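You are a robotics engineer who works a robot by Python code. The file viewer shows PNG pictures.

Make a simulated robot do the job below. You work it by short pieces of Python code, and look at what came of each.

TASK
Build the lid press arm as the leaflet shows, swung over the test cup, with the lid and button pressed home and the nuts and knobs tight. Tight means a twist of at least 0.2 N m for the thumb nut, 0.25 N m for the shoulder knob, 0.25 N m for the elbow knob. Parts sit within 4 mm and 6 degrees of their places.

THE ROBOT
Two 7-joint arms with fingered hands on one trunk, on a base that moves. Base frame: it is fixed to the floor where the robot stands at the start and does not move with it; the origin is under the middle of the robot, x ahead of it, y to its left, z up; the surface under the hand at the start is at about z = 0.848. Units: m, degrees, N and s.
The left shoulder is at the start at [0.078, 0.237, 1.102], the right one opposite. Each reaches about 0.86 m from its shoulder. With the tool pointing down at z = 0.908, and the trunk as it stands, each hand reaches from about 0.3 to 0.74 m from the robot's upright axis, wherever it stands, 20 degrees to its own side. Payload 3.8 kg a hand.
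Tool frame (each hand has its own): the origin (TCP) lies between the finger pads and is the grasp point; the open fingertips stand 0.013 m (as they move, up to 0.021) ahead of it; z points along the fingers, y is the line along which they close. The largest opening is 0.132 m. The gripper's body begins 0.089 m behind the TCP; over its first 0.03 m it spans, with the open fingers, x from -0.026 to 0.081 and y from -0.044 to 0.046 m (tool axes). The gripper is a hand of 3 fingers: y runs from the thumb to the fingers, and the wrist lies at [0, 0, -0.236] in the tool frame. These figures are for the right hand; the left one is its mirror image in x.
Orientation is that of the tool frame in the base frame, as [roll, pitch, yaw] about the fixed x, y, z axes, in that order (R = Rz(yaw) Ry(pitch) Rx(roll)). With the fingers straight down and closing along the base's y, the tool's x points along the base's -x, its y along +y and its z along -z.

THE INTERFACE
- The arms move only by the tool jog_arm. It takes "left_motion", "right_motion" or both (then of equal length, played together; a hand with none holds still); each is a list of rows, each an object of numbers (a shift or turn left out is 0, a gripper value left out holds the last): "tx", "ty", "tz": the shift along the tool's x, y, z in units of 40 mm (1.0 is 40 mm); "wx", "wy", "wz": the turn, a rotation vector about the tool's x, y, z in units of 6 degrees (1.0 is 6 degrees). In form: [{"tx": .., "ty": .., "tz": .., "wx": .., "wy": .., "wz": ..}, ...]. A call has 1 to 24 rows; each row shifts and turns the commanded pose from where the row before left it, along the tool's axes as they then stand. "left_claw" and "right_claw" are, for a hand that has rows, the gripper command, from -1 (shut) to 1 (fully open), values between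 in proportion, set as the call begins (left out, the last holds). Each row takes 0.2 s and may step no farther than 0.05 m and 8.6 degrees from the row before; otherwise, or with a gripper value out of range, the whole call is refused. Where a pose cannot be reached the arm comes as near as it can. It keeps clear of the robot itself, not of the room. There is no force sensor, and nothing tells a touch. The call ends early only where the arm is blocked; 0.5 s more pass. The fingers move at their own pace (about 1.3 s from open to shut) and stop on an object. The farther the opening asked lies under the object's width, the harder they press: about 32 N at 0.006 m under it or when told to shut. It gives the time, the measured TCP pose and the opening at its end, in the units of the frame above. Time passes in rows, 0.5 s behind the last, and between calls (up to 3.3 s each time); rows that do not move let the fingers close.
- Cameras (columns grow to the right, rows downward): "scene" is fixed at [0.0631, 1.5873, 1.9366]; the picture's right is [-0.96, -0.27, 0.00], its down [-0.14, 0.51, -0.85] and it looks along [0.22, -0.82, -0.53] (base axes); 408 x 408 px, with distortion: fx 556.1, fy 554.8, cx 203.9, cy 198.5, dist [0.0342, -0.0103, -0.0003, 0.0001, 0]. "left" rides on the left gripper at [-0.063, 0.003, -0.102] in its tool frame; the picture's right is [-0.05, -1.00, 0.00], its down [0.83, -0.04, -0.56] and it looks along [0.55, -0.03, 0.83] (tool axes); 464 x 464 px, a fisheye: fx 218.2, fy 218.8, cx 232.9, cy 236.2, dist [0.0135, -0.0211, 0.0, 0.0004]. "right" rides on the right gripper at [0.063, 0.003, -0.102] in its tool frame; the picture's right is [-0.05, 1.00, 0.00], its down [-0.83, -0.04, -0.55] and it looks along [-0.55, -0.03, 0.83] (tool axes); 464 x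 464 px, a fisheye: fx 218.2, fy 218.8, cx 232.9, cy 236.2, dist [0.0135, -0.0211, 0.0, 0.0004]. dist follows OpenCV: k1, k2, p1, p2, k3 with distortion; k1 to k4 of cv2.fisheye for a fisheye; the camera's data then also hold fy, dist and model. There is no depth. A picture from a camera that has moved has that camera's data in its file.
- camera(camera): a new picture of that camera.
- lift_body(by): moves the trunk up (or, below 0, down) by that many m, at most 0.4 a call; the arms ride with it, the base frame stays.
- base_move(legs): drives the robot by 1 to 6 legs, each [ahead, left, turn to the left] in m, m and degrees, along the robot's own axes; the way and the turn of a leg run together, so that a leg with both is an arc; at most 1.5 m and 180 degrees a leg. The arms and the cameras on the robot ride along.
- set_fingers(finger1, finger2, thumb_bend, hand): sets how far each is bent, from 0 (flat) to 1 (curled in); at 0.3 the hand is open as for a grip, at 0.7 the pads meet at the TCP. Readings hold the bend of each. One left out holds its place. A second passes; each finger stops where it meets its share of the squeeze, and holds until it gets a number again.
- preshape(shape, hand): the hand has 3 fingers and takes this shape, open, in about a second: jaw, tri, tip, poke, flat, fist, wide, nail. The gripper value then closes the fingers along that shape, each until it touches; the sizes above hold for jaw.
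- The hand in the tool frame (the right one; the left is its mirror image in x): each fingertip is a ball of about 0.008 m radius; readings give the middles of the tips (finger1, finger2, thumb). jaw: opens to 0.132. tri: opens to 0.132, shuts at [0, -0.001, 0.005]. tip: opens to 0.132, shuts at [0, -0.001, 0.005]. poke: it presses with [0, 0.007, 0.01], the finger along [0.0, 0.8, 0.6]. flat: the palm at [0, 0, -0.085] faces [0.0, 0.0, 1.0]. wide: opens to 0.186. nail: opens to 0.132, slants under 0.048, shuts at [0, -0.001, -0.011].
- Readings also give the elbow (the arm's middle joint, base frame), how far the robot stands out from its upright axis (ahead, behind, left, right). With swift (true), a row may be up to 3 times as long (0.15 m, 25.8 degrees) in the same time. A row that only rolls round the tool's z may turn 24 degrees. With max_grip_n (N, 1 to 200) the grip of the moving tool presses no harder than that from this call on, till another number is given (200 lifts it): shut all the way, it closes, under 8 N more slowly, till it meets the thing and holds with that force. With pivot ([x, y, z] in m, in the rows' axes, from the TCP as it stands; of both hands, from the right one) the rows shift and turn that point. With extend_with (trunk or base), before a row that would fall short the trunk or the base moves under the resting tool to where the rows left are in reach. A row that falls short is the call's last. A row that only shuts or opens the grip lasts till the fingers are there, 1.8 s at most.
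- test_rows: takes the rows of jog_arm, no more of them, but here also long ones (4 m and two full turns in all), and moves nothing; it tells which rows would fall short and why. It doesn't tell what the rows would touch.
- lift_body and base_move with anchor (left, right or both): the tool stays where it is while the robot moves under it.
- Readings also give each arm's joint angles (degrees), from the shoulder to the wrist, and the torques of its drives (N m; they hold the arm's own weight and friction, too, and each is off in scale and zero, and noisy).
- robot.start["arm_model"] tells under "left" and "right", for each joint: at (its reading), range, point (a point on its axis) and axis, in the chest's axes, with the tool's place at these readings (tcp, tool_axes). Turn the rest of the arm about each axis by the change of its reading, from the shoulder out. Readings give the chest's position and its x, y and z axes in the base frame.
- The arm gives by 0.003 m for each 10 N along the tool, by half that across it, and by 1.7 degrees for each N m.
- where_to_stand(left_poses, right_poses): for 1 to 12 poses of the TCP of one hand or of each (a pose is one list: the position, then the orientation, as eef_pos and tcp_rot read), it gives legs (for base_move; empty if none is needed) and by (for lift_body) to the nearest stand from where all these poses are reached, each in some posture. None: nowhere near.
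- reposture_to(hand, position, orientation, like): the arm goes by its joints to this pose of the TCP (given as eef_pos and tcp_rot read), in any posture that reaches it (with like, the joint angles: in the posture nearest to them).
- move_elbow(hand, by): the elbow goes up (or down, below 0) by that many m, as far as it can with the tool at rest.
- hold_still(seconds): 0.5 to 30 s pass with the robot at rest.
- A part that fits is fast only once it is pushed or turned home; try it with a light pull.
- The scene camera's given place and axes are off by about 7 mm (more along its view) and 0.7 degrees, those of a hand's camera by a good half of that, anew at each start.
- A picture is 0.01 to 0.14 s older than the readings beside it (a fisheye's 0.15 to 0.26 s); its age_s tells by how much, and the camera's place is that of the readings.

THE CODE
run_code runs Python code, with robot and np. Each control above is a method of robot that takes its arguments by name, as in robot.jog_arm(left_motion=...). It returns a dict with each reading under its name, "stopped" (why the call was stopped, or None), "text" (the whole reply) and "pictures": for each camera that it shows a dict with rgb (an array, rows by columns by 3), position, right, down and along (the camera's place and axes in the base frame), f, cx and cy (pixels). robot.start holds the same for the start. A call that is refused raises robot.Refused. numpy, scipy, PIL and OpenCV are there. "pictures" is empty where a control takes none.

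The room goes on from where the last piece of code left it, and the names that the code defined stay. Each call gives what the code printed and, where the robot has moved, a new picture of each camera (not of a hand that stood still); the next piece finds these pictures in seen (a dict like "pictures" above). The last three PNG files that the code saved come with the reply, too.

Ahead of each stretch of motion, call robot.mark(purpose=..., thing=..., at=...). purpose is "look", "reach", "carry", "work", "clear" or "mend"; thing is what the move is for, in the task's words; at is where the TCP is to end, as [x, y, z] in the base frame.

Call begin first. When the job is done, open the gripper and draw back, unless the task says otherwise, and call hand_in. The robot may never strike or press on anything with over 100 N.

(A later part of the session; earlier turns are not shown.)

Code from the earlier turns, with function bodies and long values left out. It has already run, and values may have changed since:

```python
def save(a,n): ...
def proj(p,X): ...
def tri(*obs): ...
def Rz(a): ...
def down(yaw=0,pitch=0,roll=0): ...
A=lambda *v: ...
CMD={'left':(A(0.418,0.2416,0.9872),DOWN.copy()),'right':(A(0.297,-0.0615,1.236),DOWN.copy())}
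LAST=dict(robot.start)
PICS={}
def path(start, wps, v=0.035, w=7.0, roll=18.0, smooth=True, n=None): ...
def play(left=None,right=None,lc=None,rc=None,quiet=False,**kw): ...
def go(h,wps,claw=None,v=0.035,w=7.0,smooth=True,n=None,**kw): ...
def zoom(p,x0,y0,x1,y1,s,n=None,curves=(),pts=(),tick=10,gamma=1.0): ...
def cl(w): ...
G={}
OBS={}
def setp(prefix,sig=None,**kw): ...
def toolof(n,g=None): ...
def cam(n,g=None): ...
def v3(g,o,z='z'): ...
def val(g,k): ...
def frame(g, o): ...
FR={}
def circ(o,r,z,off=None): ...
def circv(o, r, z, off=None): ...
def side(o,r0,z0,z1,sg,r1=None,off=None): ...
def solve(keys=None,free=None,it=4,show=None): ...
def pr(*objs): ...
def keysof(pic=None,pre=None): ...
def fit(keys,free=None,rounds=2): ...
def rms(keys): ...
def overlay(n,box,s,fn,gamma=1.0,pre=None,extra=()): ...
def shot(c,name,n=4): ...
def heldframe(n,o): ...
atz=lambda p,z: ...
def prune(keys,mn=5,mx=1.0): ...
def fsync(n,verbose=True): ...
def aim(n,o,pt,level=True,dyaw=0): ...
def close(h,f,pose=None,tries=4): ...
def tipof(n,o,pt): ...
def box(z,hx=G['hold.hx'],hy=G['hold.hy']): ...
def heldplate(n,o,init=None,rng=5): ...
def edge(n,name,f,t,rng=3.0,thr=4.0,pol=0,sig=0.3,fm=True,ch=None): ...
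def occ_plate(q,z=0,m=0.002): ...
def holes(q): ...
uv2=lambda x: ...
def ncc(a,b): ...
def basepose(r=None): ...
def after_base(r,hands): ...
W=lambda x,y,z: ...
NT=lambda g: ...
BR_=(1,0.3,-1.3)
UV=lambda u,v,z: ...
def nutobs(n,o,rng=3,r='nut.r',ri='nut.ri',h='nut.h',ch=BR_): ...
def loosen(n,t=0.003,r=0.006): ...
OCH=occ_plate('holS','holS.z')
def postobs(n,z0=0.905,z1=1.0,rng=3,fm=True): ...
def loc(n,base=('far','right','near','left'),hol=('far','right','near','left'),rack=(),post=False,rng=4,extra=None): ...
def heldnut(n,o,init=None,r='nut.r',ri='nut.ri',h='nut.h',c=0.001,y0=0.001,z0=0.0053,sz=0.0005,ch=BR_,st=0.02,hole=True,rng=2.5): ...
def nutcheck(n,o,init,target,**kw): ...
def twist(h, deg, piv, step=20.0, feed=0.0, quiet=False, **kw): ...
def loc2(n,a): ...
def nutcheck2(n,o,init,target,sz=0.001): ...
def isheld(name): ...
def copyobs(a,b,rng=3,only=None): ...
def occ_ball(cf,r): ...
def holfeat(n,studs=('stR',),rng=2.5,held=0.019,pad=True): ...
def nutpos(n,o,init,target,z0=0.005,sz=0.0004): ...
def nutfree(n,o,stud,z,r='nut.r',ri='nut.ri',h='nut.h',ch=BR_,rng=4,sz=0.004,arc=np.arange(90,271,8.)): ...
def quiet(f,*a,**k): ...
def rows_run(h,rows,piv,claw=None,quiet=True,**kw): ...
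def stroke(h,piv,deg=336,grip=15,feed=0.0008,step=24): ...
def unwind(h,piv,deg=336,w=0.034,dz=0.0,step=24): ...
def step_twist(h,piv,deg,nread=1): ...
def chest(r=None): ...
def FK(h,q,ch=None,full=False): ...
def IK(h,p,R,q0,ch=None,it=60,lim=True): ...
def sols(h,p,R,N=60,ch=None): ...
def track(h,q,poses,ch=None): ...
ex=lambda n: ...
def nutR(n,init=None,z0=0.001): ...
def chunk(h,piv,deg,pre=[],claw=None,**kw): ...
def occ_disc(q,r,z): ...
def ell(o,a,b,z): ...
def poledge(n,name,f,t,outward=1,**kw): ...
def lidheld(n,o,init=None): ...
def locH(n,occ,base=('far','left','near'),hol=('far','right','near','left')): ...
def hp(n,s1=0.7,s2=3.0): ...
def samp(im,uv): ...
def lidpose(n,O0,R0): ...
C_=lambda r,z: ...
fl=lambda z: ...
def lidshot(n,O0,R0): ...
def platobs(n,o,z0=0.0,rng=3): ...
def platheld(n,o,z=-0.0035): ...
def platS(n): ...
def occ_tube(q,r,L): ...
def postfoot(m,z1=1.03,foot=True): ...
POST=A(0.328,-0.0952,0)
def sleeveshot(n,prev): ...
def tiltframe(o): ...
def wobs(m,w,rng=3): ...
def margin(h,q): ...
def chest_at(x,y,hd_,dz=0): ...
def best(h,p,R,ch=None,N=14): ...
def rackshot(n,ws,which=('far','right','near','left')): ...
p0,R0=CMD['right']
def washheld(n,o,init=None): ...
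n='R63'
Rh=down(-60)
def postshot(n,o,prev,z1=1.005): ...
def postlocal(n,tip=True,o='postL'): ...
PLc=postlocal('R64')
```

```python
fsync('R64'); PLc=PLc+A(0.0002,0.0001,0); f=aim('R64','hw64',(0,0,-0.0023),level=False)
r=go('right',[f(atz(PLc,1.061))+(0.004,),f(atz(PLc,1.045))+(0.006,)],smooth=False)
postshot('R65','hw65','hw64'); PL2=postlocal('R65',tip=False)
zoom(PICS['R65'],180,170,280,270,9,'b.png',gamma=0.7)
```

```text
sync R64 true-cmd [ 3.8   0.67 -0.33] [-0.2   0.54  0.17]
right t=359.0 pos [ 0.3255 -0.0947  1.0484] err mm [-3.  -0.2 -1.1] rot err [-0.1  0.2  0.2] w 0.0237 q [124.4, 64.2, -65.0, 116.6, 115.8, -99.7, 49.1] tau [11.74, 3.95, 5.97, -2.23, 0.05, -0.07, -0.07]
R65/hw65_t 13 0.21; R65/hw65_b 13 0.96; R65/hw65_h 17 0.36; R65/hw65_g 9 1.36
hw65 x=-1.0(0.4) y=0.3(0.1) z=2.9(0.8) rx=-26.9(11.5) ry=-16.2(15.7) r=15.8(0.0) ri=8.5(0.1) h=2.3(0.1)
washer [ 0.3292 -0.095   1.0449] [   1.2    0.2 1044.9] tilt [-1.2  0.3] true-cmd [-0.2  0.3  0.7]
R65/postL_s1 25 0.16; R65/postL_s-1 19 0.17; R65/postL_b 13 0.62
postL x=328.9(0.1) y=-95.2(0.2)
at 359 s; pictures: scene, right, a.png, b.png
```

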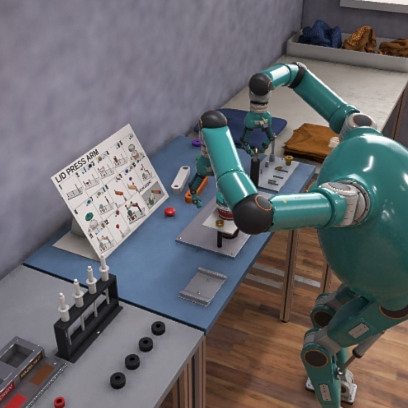

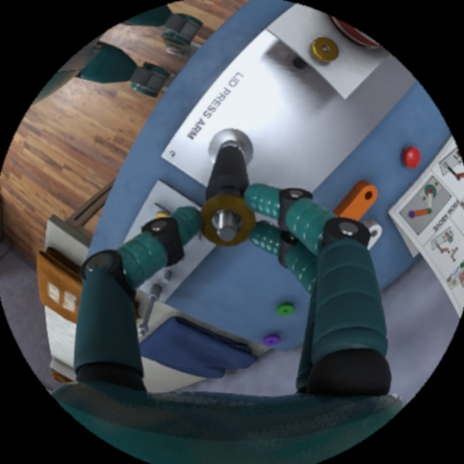

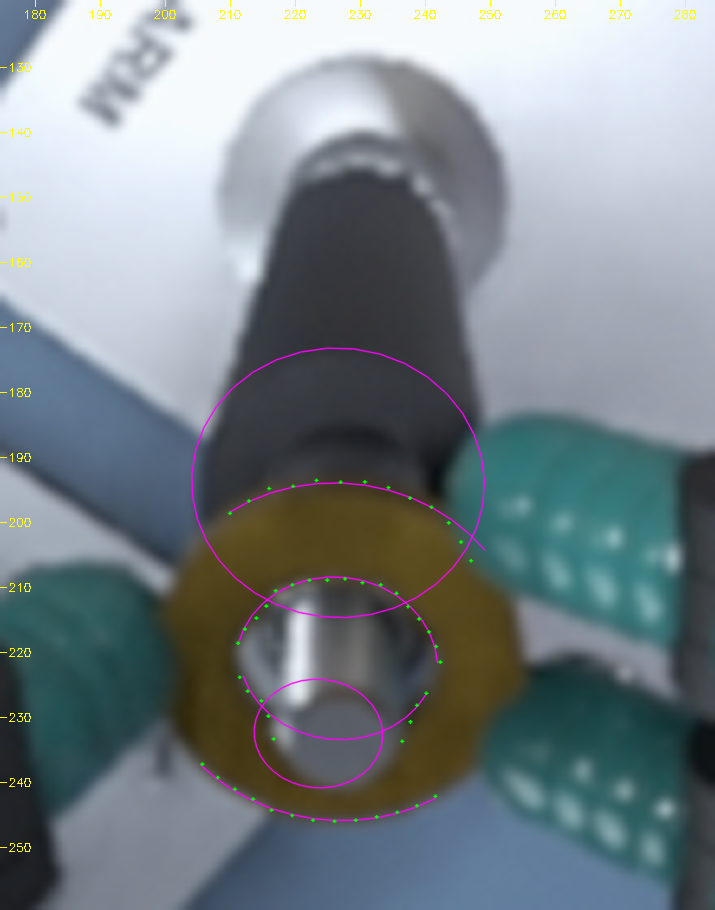

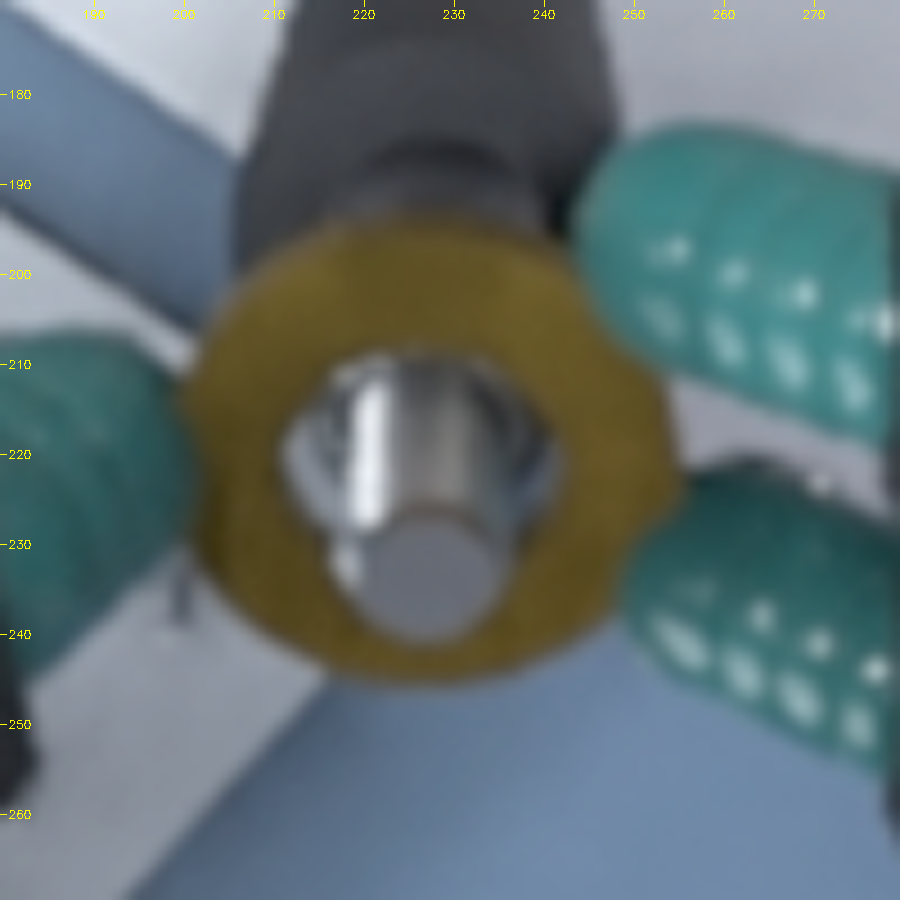

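```python
p0,R0=CMD['right']
r=go('right',[(p0+A(-0.0002,0,-0.011),R0,0.004),(p0+A(-0.0002,0,-0.0345),R0,0.008)],smooth=False)
postshot('R66','hw66','hw65'); zoom(PICS['R66'],170,170,290,320,6,'b.png',gamma=0.7)
```

```text
right t=361.1 pos [ 0.326  -0.0953  1.0229] err mm [-2.3 -0.8  7.9] rot err [ 0.1 -0.5  0.1] w 0.019 q [123.8, 65.0, -67.7, 119.3, 113.5, -96.1, 49.6] tau [5.25, 0.89, 0.41, 0.04, -0.1, 0.31, 0.01]
R66/hw66_t 5 1.50; R66/hw66_b 4 3.24; R66/hw66_h 14 1.64; R66/hw66_g 6 1.22
hw66 x=1.3(0.7) y=0.4(0.1) z=-3.8(1.2) rx=269.5(12.2) ry=288.9(14.7) r=15.8(0.0) ri=9.0(0.1) h=2.2(0.1)
washer [ 0.3273 -0.0928  1.0251] [  -0.7    2.4 1025.1] tilt [21.1 -6.5] true-cmd [0.1 0.1 8.5]
at 362 s; pictures: scene, right, a.png, b.png
```

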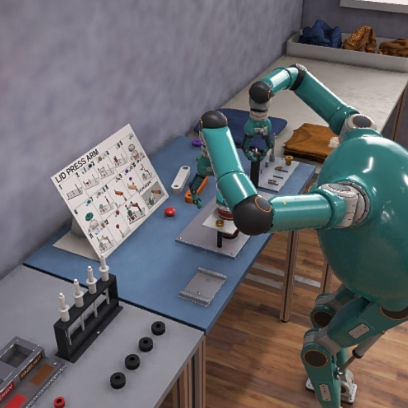

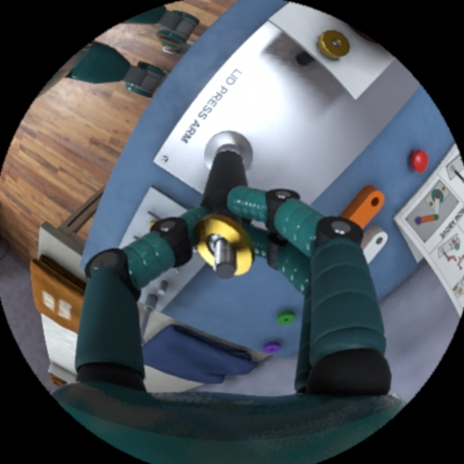

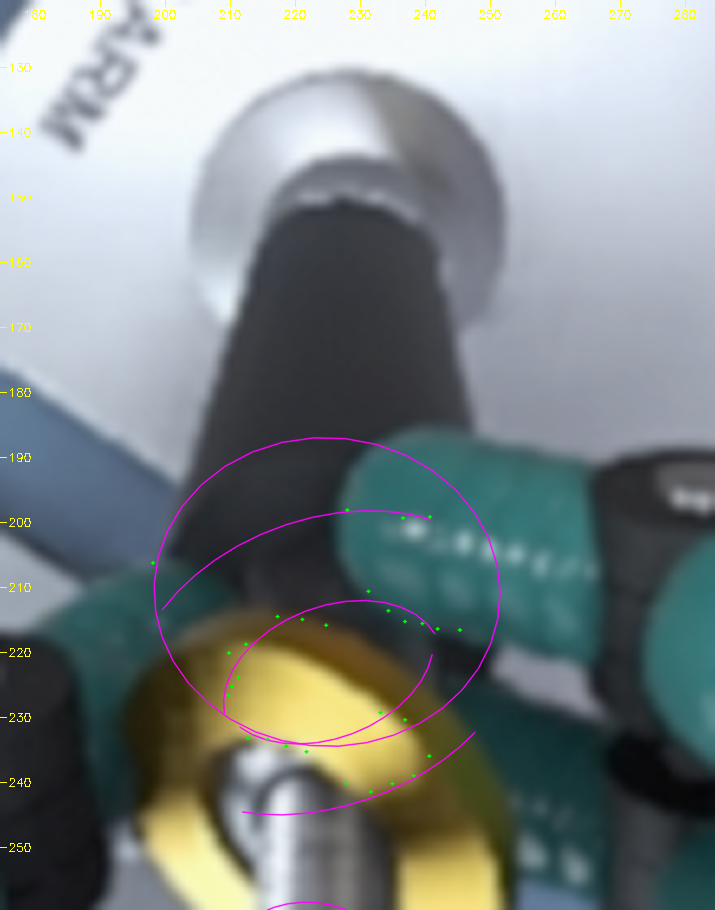

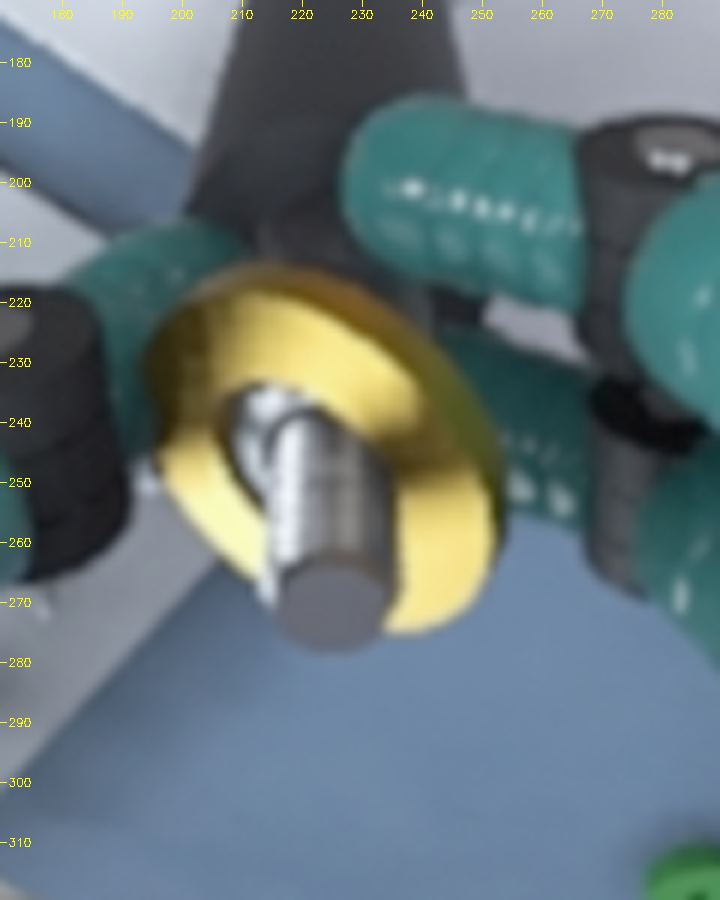

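```python
robot.mark(purpose='mend',thing='washer',at=[0.329,-0.095,1.025])
p0,R0=CMD['right']
r=go('right',[(p0+A(0,0,0.0095),R0)],n=1,smooth=False)
print(LAST['right_fingertips'])
shot('right','R67'); zoom(PICS['R67'],170,170,290,320,6,'b.png',gamma=0.7)
```

```text
right t=362.2 pos [ 0.3252 -0.0948  1.0246] err mm [-3.1 -0.3  0.1] rot err [-0.   0.   0.2] w 0.0167 q [124.0, 65.0, -67.6, 119.1, 114.1, -96.5, 49.6] tau [11.07, 3.63, 5.71, -1.95, -0.09, -0.06, -0.05]
[[0.0119, 0.0111, 0.0028], [-0.0122, 0.0133, 0.0032], [0.0, -0.0138, 0.0018]]
at 363 s; pictures: scene, right, b.png
```

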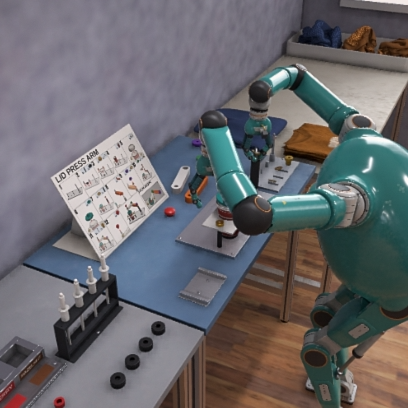

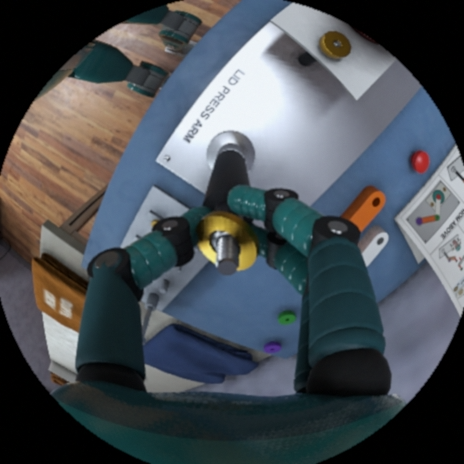

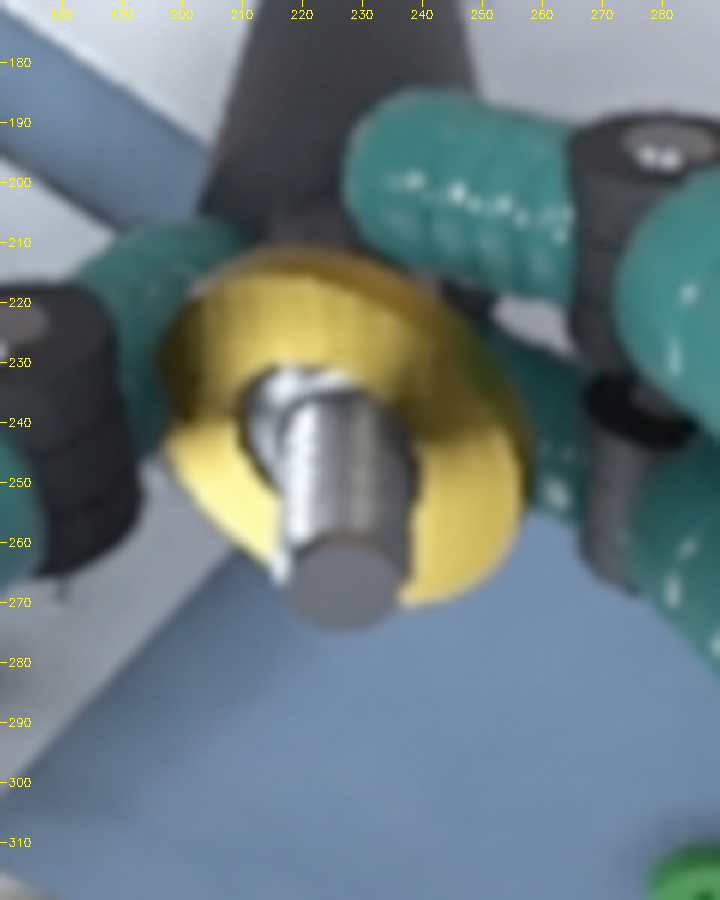

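```python
def washfree(n,o,X0,rx=0,ry=0,ch=BR_):
    for k in keysof(n,o+'_'): del OBS[k]
    setp(o,x=(X0[0],0.004),y=(X0[1],0.004),z=(X0[2],0.004),rx=(rx,0.5),ry=(ry,0.5),r=(0.0159,0.00003),ri=(0.0083,0.00005),h=(0.0023,0.00005)); tiltframe(o)
    oc=PICS[n].get('occ',[]); PICS[n]['occ']=[]
    edge(n,o+'_t',circv(o,o+'.r',-0.0002),np.r_[np.arange(95,150,7.),np.arange(212,266,7.)],rng=5,ch=ch,fm=False)
    edge(n,o+'_b',circv(o,o+'.r',lambda g:-g[o+'.h']),np.arange(-80,81,7.),rng=5,ch=ch,fm=False)
    edge(n,o+'_h',circv(o,o+'.ri',0),np.arange(-90,91,10.),rng=4,ch=ch,fm=False)
    fit(keysof(n,o+'_'),free=[o+'.'],rounds=5); PICS[n]['occ']=oc; rms(keysof(n,o+'_'))
    p,T_=toolof(n); O,M=frame(G,o); print(o,'top centre',O.round(4),'tilt world',np.degrees(M[:2,2]).round(1),'in tool',(T_.T@(O-p)*1e3).round(1),'normal in tool',np.degrees(T_.T@M[:,2])[:2].round(1))
    return O,M
def postloc(n):
    quiet(locH,n,[occ_tube('post@',0.019,0.2),occ_ball(lambda:v3(G,'post',1.04),0.02)],base=('far','right','near'),hol=('right','near','far'))
    p,T_=toolof(n); print(n,'tcp',p.round(4),'true-cmd',((p-CMD['right'][0])*1e3).round(1),'post in tool',(T_.T@(atz(PLc,p[2])-p)*1e3).round(1))
postloc('R67')
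p0,R0=CMD['right']; pT,RT=toolof('R67'); e=RT.T@(atz(PLc,pT[2])-pT); d=RT@A(e[0]-0.0,e[1]-0.0018,0); print(d)
r=play(right=[(p0,R0)]+path((p0,R0),[(atz(p0+d,1.039),R0)],v=0.004,smooth=False),rc=cl(0.0185))
print(LAST['right_fingertips'])
shot('right','R68'); postloc('R68'); zoom(PICS['R68'],170,170,290,300,7,'b.png',gamma=0.7)
```

```text
R67 tcp [ 0.3274 -0.0948  1.0253] true-cmd [-1.  -0.3  0.8] post in tool [-1.   1.4 -0. ]
[ 0.0002 -0.001   0.    ]
right t=364.7 pos [ 0.3261 -0.0953  1.038 ] err mm [-2.4  0.2 -1. ] rot err [0.1 0.2 0.1] w 0.0179 q [125.2, 64.9, -66.8, 117.6, 115.6, -98.1, 49.0] tau [12.01, 2.81, 5.82, -2.48, 0.11, -0.18, -0.04]
[[0.0115, 0.0135, 0.0046], [-0.0125, 0.0134, 0.0042], [-0.0002, -0.0163, 0.0034]]
R68 tcp [ 0.3286 -0.0953  1.0389] true-cmd [ 0.1  0.2 -0.1] post in tool [ 0.1  0.6 -0. ]
at 365 s; pictures: scene, right, b.png
```

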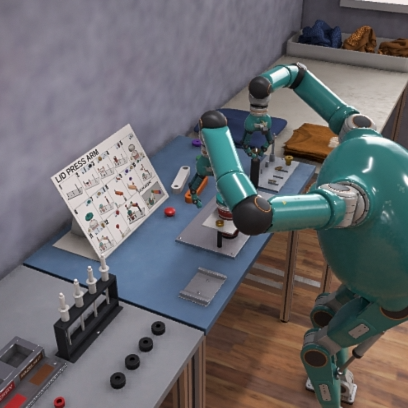

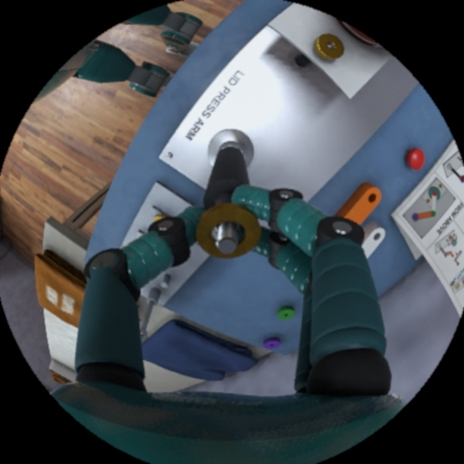

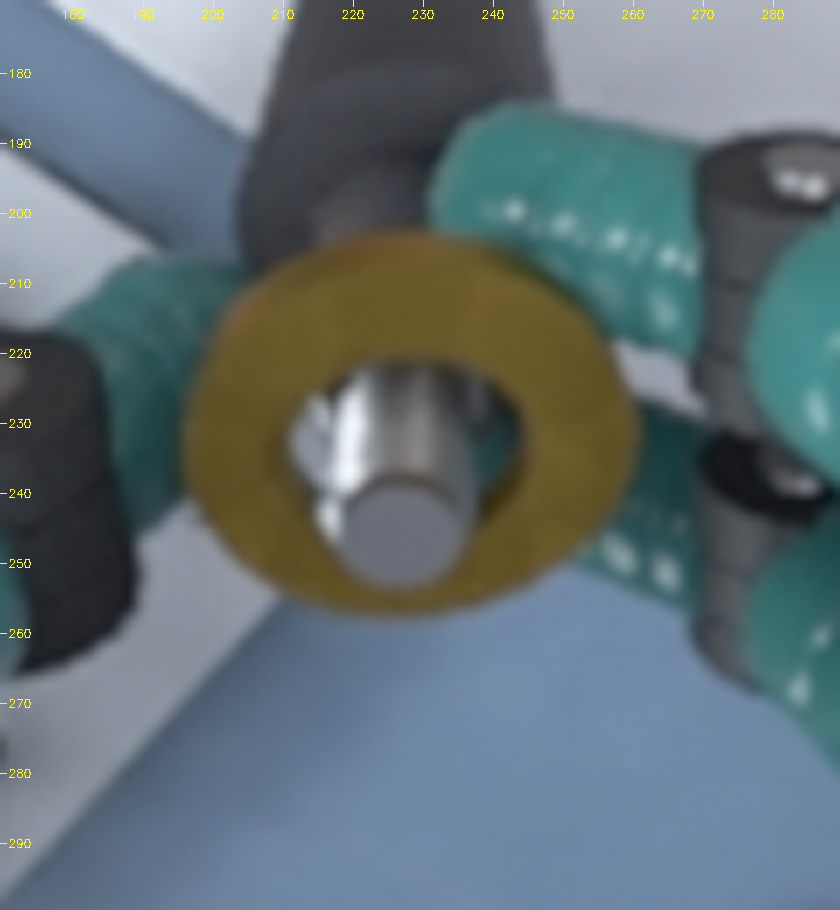

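```python
n='R68'
def tipfit(n,o='tipL',z=1.0578,r=0.0043,X0=None,rs=0.0049,zs=None):
    for k in keysof(n,o+'_'): del OBS[k]
    X0=PLc if X0 is None else X0
    setp(o,x=(X0[0],0.002),y=(X0[1],0.002),z=(z,0.0015),r=(r,0.0003)); oc=PICS[n].get('occ',[]); PICS[n]['occ']=[]
    edge(n,o+'_t',circv(o,o+'.r',o+'.z'),np.r_[np.arange(110,251,10.)],rng=3,fm=False,ch=BR_)
    edge(n,o+'_n',circv(o,o+'.r',o+'.z'),np.r_[np.arange(-40,41,10.)],rng=2,fm=False,ch=(-0.5,0,1),sig=0.6)
    fit(keysof(n,o+'_'),free=[o+'.'],rounds=3); PICS[n]['occ']=oc; rms(keysof(n,o+'_')); pr(o)
O,M=washfree(n,'wf',atz(PLc,1.0455)); PL3=postlocal(n,tip=False); tipfit(n)
p,T_=toolof(n); print('washer-post (tool)',(T_.T@(atz(O,0)-PL3)*1e3).round(2),'washer-tip',(T_.T@(atz(O,0)-v3(G,'tipL',0.))*1e3).round(2))
overlay(n,(185,135,275,270),7,'a.png',gamma=0.7)
```

```text
R68/wf_t 16 0.27; R68/wf_b 23 0.56; R68/wf_h 19 0.59
wf top centre [ 0.33   -0.0945  1.0495] tilt world [ 4.1 -1.2] in tool [  0.    1.5 -10.7] normal in tool [-2.9  2.4]
R68/postL_s1 25 0.22; R68/postL_s-1 17 0.17; R68/postL_b 13 0.53
postL x=328.9(0.1) y=-95.3(0.2)
R68/tipL_t 15 0.16; R68/tipL_n 7 0.99
tipL x=329.8(0.4) y=-95.5(0.9) z=1058.2(1.3) r=4.3(0.1)
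washer-post (tool) [ 0.15  1.34 -0.01] washer-tip [ 0.82  0.64 -0.  ]
at 365 s; pictures: a.png
```

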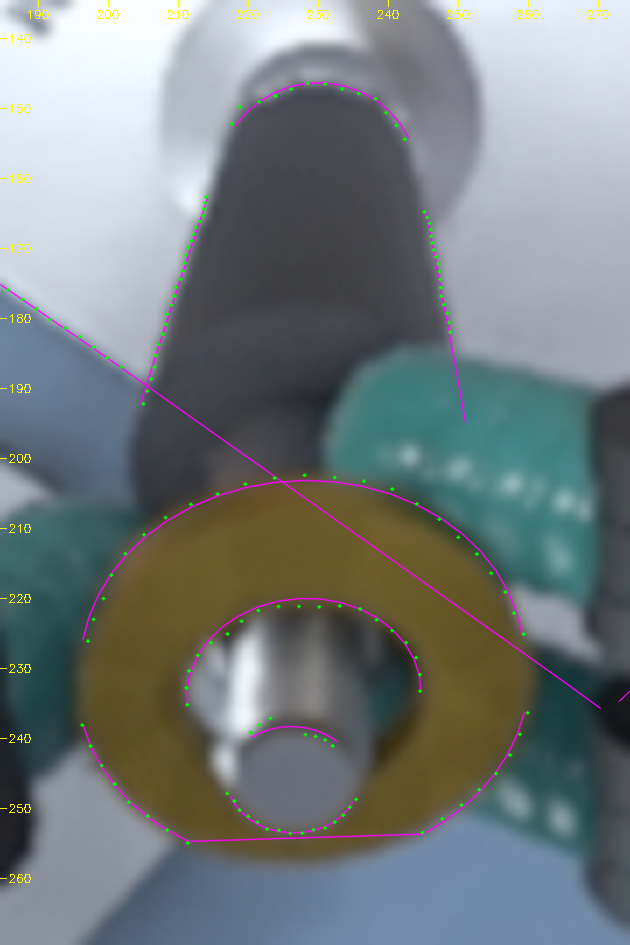

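```python
p0,R0=CMD['right']; d=R0@A(-0.0004,-0.0007,0)
r=go('right',[(p0+d+A(0,0,-0.004),R0),(p0+d+A(0,0,-0.0125),R0)],v=0.002,smooth=False)
n='R69'; shot('right',n); postloc(n); zoom(PICS[n],170,170,290,300,7,'b.png',gamma=0.7)
O,M=washfree(n,'wf',atz(PLc,1.038))
```

```text
right t=367.0 pos [ 0.3261 -0.0964  1.0254] err mm [-2.  -0.2 -1.1] rot err [-0.1  0.3  0.2] w 0.0177 q [123.8, 65.1, -67.2, 119.0, 114.3, -96.9, 49.3] tau [11.29, 4.28, 5.26, -1.86, -0.06, -0.63, -0.04]
R69 tcp [ 0.3272 -0.0965  1.0261] true-cmd [-0.9 -0.3 -0.4] post in tool [ 0.4  2.4 -0. ]
R69/wf_t 16 0.24; R69/wf_b 23 0.90; R69/wf_h 19 0.78
wf top centre [ 0.3288 -0.0954  1.0373] tilt world [ 3.2 -4.8] in tool [  0.1   1.8 -11.2] normal in tool [-5.5 -0.1]
at 368 s; pictures: scene, right, b.png
```

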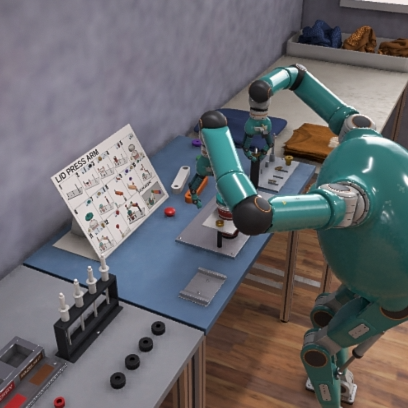

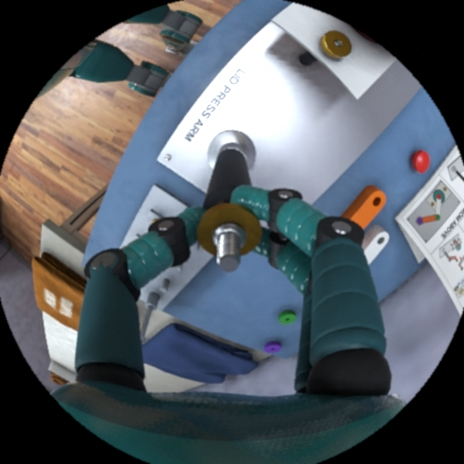

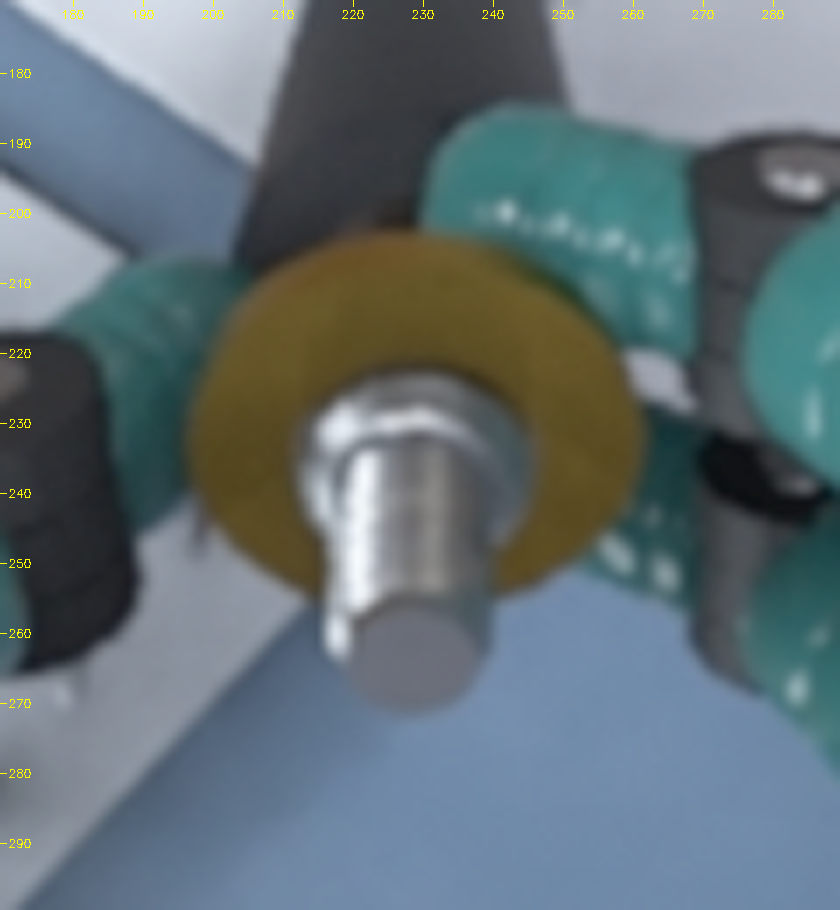

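```python
p0,R0=CMD['right']
r=go('right',[(p0+A(0.0005,0.0005,-0.0032),R0)],n=1,smooth=False,quiet=True)
p0,R0=CMD['right']
r=play(right=[(p0,R0)]*2,rc=cl(0.05))
n='R70'; shot('right',n); postloc(n); zoom(PICS[n],170,150,290,300,6,'b.png',gamma=0.7)
O,M=washfree(n,'wf',atz(PLc,1.0125))
```

```text
right t=369.2 pos [ 0.3262 -0.0955  1.0225] err mm [-2.4  0.2 -0.8] rot err [-0.1  0.2  0.2] w 0.0513 q [123.5, 65.0, -67.3, 119.2, 113.9, -96.7, 49.5] tau [12.09, 2.84, 6.03, -2.03, 0.06, -0.08, -0.04]
R70 tcp [ 0.3276 -0.0958  1.0233] true-cmd [-1.  -0.1  0. ] post in tool [ 0.   1.8 -0. ]
R70/wf_t 15 0.30; R70/wf_b 23 0.37; R70/wf_h 19 0.38
wf top centre [ 0.329  -0.0946  1.0149] tilt world [-3.3  2.3] in tool [0.3 1.9 8.4] normal in tool [ 3.8 -2.2]
at 370 s; pictures: scene, right, b.png
```

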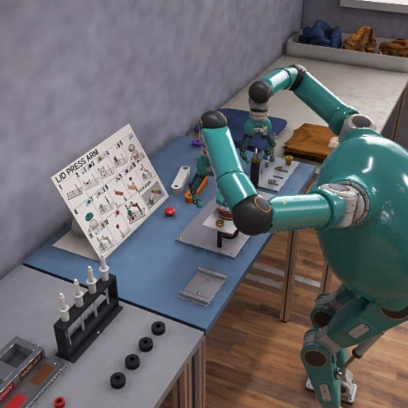

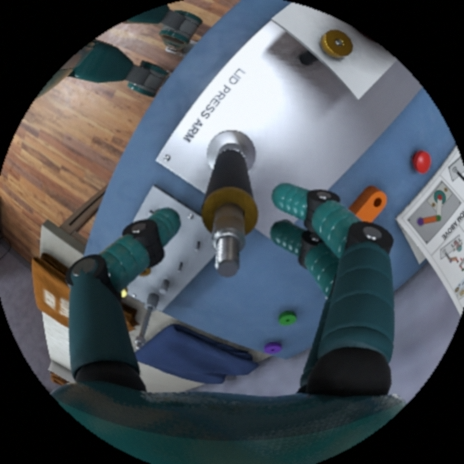

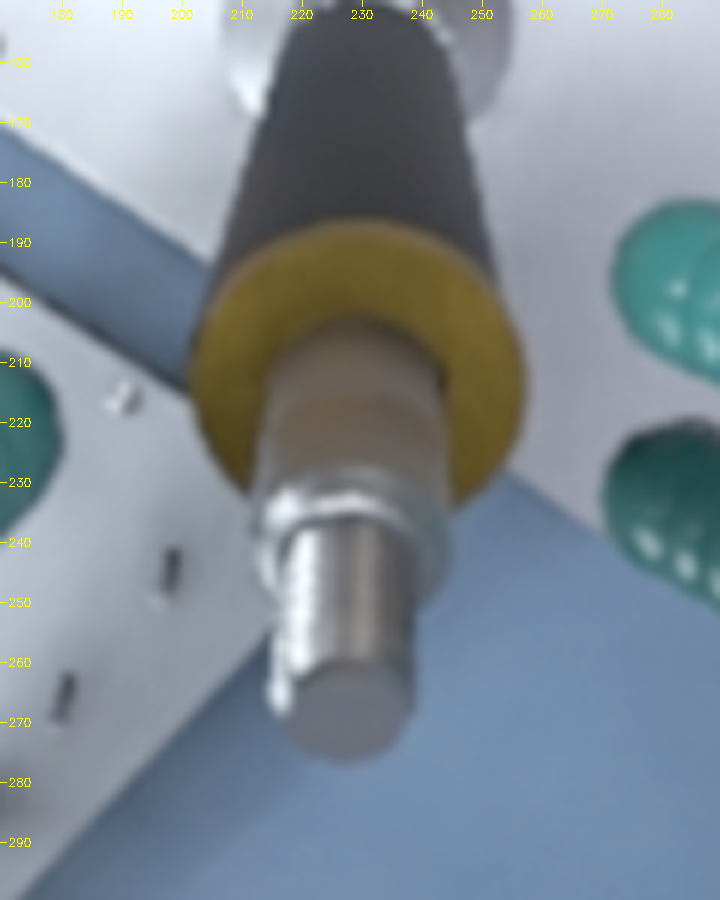

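```python
for m in [k for k in PICS if PICS[k].get('cam') in('right','left')]:
    c=cam(m); X=A(0.58,-0.14,0.86); u=proj(c,X[None])[0]; d=np.linalg.norm(X-c['position']); a=np.degrees(np.arccos((X-c['position'])@c['along']/d))
    if a<52 and u[1]<375 and d<0.5: print(m,u.round(0),d.round(3),'elev %.0f'%np.degrees(np.arcsin((c['position'][2]-X[2])/d)),len(keysof(m)),end=' | ')
zoom(PICS['R16'],0,0,464,464,2,'a.png',tick=20)
zoom(PICS['R59'],300,60,400,200,6,'b.png')
```

```text
L1 [403. 282.] 0.393 elev 41 8 | R2 [124. 245.] 0.428 elev 45 17 | R2b [121. 245.] 0.425 elev 45 23 | R3 [ 88. 304.] 0.336 elev 27 24 | R4 [ 85. 304.] 0.334 elev 27 12 | R10 [103. 328.] 0.372 elev 24 14 | R11 [103. 327.] 0.37 elev 24 8 | R16 [296. 177.] 0.243 elev 66 4 | L18 [369. 310.] 0.449 elev 27 15 | L19 [371. 316.] 0.442 elev 25 13 | R23 [185. 209.] 0.432 elev 61 2 | L30 [375. 318.] 0.495 elev 24 14 | L31 [376. 318.] 0.495 elev 25 14 | L32 [376. 318.] 0.494 elev 25 14 | R52 [222. 346.] 0.409 elev 27 15 | R58 [355. 139.] 0.484 elev 58 16 | R59 [358. 138.] 0.466 elev 56 10 | R60 [407. 162.] 0.352 elev 43 8 | R61 [266. 334.] 0.432 elev 30 15 | R62 [361. 363.] 0.408 elev 17 7 | R63 [357. 354.] 0.413 elev 19 4 | R64 [339. 238.] 0.425 elev 47 14 | R65 [344. 246.] 0.412 elev 45 13 | R66 [348. 254.] 0.394 elev 42 9 | R67 [349. 254.] 0.396 elev 42 5 | R68 [347. 249.] 0.404 elev 44 14 | R69 [350. 254.] 0.396 elev 42 8 | R70 [351. 255.] 0.394 elev 42 8 |
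at 370 s; pictures: a.png, b.png
```

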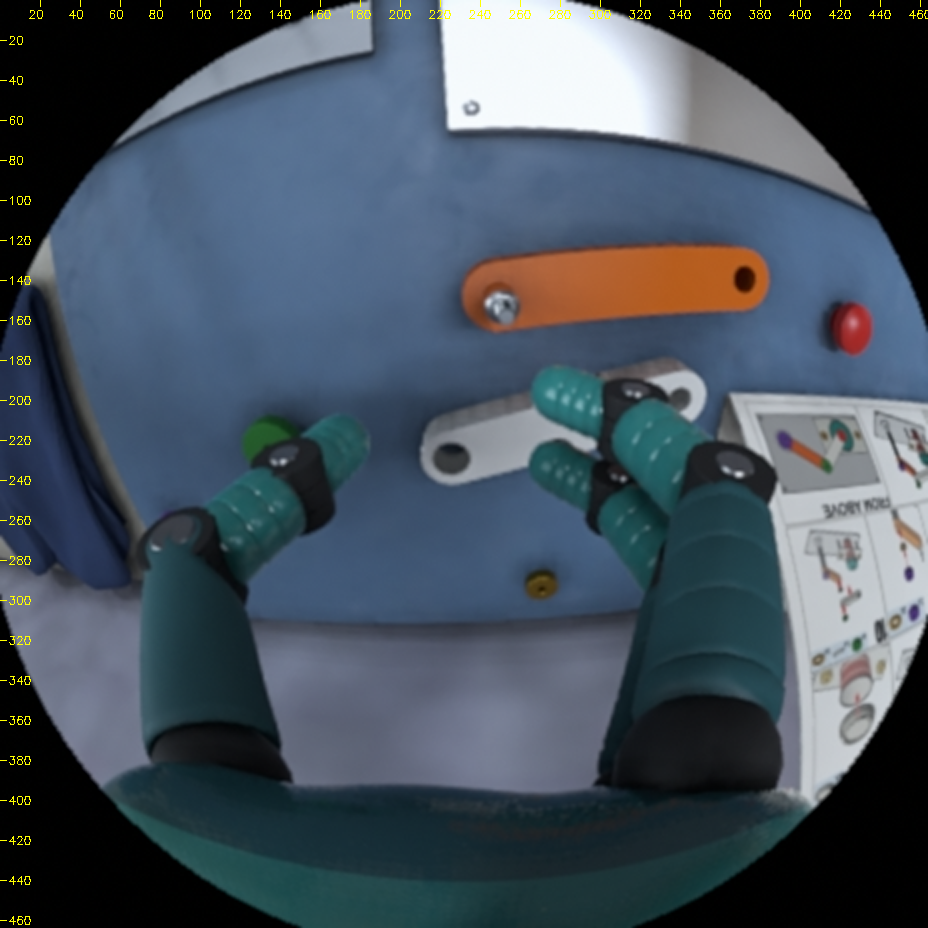

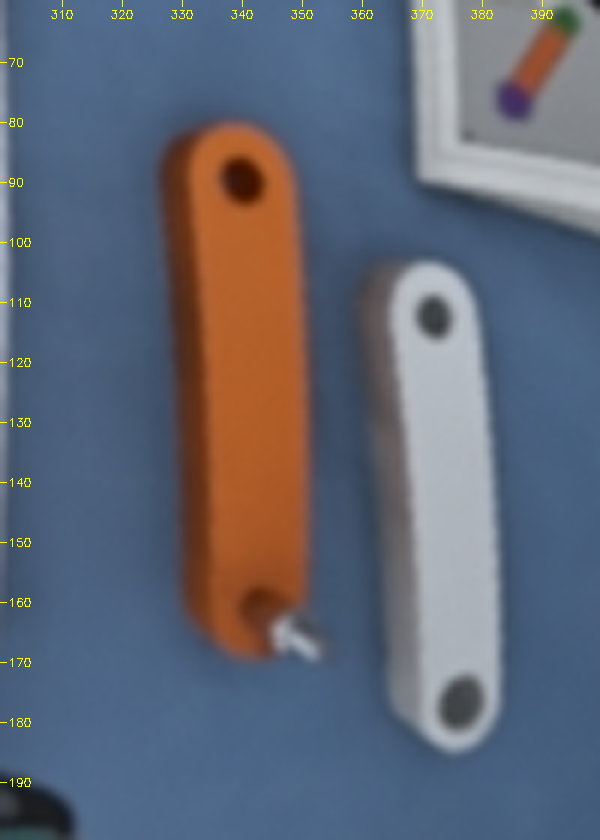

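```python
def stad_xy(t,L,hw):
    t=np.mod(t,4); P=np.zeros((len(t),2)); N=np.zeros((len(t),2)); i=np.floor(t).astype(int); s=t-i
    a=np.where(i==1,-np.pi/2+np.pi*s,np.pi/2+np.pi*s)
    N=np.where((i==0)[:,None],A(0,-1),np.where((i==2)[:,None],A(0,1),np.stack([np.cos(a),np.sin(a)],1)))
    cx=np.select([i==0,i==1,i==2,i==3],[L*s,L+0*s,L*(1-s),0*s]); return np.stack([cx,0*cx],1)+hw*N,N
def stad(q,m,z):
    def f(g,c,t):
        O,R=frame(g,q); P,_=stad_xy(t,g[m+'.L'],g[m+'.hw']); return O+np.c_[P,np.full(len(t),val(g,z))]@R.T
    return f
TS=np.r_[np.linspace(0.02,0.98,20),1+np.linspace(0.04,0.96,12),2+np.linspace(0.02,0.98,20),3+np.linspace(0.04,0.96,12)]
OR_=(1,0,-1)
def linkobs(n,q,m,name,rng=3,ch=None,shade=True,holes=True,ts=TS,fm=True):
    c=cam(n)['position']; O,R=frame(G,q); e=R.T@(c-O); P,N=stad_xy(ts,G[m+'.L'],G[m+'.hw']); d=e[:2]-P; fc=(d*N).sum(1); H=lambda g:-g[m+'.h']
    px=fc/np.hypot(np.linalg.norm(d,axis=1),e[2])**2*218*G[m+'.h']
    if m=='O':   # leave out what the stud hides
        X=np.c_[P,0*fc]; hid=np.zeros(len(ts),bool)
        for zz in np.linspace(0,0.055,12):
            s=(zz-e[2])/(X[:,2]-e[2]); pp=e+(X-e)*s[:,None]; hid|=np.hypot(pp[:,0]-G['O.L'],pp[:,1])<0.011
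        keep=~hid
    else: keep=np.ones(len(ts),bool)
    edge(n,name+'_t',stad(q,m,-0.0004),ts[(fc<0)&keep],rng=rng,ch=ch,fm=fm)
    edge(n,name+'_b',stad(q,m,H),ts[(fc>0)&(px>(0 if ch is not None else 3))],rng=rng,ch=ch,fm=fm,sig=0.3 if ch is not None else 0.6)
    if shade: edge(n,name+'_n',stad(q,m,-0.0004),ts[(px>3.5)&keep],rng=min(rng,2.2),fm=fm,sig=0.4)
    if holes:
        edge(n,name+'_h',circ(q,m+'.r0',-0.0002),np.arange(0,360,15.),rng=min(rng,2.5),fm=fm)
        if m=='Wh': edge(n,name+'_g',circ(q,m+'.r1',-0.0002,off=(m+'.L',0)),np.arange(0,360,15.),rng=min(rng,2.5),fm=fm)
def studobs(n,q,name,rng=2):
    edge(n,name+'_sb',circv(q,'O.rs',0.0,off=('O.L',0)),np.arange(-70,71,14.),rng=rng,fm=True,sig=0.5)
    for sg in (1,-1):
        edge(n,name+'_s%d'%sg,side(q,'O.rs',0.002,0.024,sg,off=('O.L',0)),np.linspace(0,1,8),rng=rng,fm=True,ch=None)
        edge(n,name+'_u%d'%sg,side(q,'O.rt',0.034,0.047,sg,off=('O.L',0)),np.linspace(0,1,6),rng=rng,fm=True,sig=0.5)
def flatframe(o): FR[o]=lambda g:(v3(g,o),Rz(np.degrees(g[o+'.a'])))
setp('O',L=(0.15,0.005),hw=(0.0195,0.002),h=(0.024,0.002),r0=(0.0082,0.001),rs=(0.0078,0.0005),rt=(0.0049,0.0005))
setp('Wh',L=(0.14,0.005),hw=(0.018,0.002),h=(0.024,0.002),r0=(0.0082,0.001),r1=(0.0105,0.001))
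X0,_=tri((cam('R16'),(372,139.3)),(cam('R59'),(340,89.7)),(cam('R60'),(390.5,93))); X1,_=tri((cam('R16'),(249,147)),(cam('R59'),(343,161))); print(X0,X1)
Y0,_=tri((cam('R16'),(339.5,199)),(cam('R59'),(372,112.3))); Y1,_=tri((cam('R16'),(225.5,229)),(cam('R59'),(376.5,176.7)),(cam('R61'),(217,344))); print(Y0,Y1)
setp('ol',x=X0[0],y=X0[1],z=0.8635,a=(np.arctan2(*(X1-X0)[[1,0]]),0.1)); setp('wl',x=Y0[0],y=Y0[1],z=0.8635,a=(np.arctan2(*(Y1-Y0)[[1,0]]),0.1)); flatframe('ol'); flatframe('wl')
FR['ol']=lambda g:(A(g['ol.x'],g['ol.y'],0.8395+g['O.h']),Rz(np.degrees(g['ol.a']))); FR['wl']=lambda g:(A(g['wl.x'],g['wl.y'],0.8395+g['Wh.h']),Rz(np.degrees(g['wl.a'])))
LPICS=['R16','R59','R60','R61','R52','R3','R2b']
for rng in (4,2):
    for m in LPICS:
        PICS[m]['occ']=[]
        linkobs(m,'ol','O','ol',rng=rng,ch=OR_); 
        if m in('R16','R59','R60','R52','R61'): linkobs(m,'wl','Wh','wl',rng=rng)
        if rng==2 and m in ('R60','R61','R52','R3'): studobs(m,'ol','ol')
    ks=[k for k in OBS if k[1].startswith(('ol_','wl_'))]; fit(ks,free=['ol.','wl.','O.','Wh.'],rounds=2)
quiet(prune,ks,mx=1.0); ks=[k for k in OBS if k[1].startswith(('ol_','wl_'))]; solve(ks,free=['ol.','wl.','O.','Wh.']); rms(ks); pr('ol','wl','O','Wh')
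overlay('R16',(200,105,400,255),5,'a.png'); save(np.vstack([overlay('R61',(195,295,335,360),7,None),overlay('R52',(150,300,290,380),7,None)]),'b.png'); overlay('R60',(355,70,445,230),6,'c.png')
```

```text
[ 0.5503 -0.0422  0.862 ] [ 0.5375 -0.1826  0.8636]
[ 0.6177 -0.0898  0.8618] [ 0.6248 -0.2314  0.8616]
R16/ol_t 32 0.27; R16/ol_b 26 0.79; R16/ol_h 24 0.19; R16/wl_t 20 0.25; R16/wl_b 18 0.41; R16/wl_n 15 0.26; R16/wl_h 14 0.26; R16/wl_g 24 0.55; R59/ol_t 30 0.21; R59/ol_b 29 0.30; R59/ol_n 23 0.14; R59/ol_h 24 0.16; R59/wl_t 34 0.13; R59/wl_b 18 0.53; R59/wl_n 24 0.13; R59/wl_h 24 0.14; R59/wl_g 24 0.15; R60/ol_t 30 0.39; R60/ol_b 29 0.34; R60/ol_n 26 0.18; R60/ol_h 24 0.43; R60/wl_t 32 0.57; R60/wl_b 21 0.81; R60/wl_n 27 0.45; R60/wl_h 24 0.54; R60/wl_g 24 0.67; R61/ol_t 20 0.32; R61/ol_b 26 0.15; R61/ol_n 23 0.43; R61/wl_t 31 0.44; R61/wl_b 27 0.82; R61/wl_n 23 0.23; R61/wl_h 24 0.24; R61/wl_g 24 0.24; R52/ol_t 30 0.23; R52/ol_b 30 0.52; R52/ol_n 27 0.23; R52/ol_h 24 0.25; R52/wl_t 30 0.19; R52/wl_b 19 0.96; R52/wl_n 26 0.46; R52/wl_h 24 0.32; R52/wl_g 23 0.61; R3/ol_t 9 0.41; R3/ol_b 14 0.69; R3/ol_n 6 0.18; R3/ol_h 12 0.17; R2b/ol_t 17 0.36; R2b/ol_b 17 0.56; R2b/ol_n 14 0.48; R2b/ol_h 24 0.30; R60/ol_sb 11 0.41; R60/ol_s1 6 0.73; R60/ol_u1 6 0.35; R60/ol_s-1 7 0.57; R61/ol_sb 11 0.33; R61/ol_s1 7 0.84; R61/ol_u1 6 0.63; R61/ol_u-1 6 0.82; R52/ol_sb 11 0.17; R52/ol_s1 8 0.21; R52/ol_u1 5 0.39; R52/ol_s-1 7 0.26; R3/ol_u1 5 0.63
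ol x=550.4(0.1) y=-42.1(0.1) z=863.5(0.0) a=-1653.2(0.8)
wl x=618.0(0.1) y=-89.9(0.1) z=863.5(0.0) a=-1525.6(1.0)
O L=140.9(0.1) hw=18.4(0.0) h=22.4(0.1) r0=7.5(0.1) rs=8.0(0.1) rt=3.4(0.2)
Wh L=141.4(0.2) hw=18.7(0.1) h=22.8(0.1) r0=7.3(0.1) r1=10.6(0.1)
at 370 s; pictures: a.png, b.png, c.png
```

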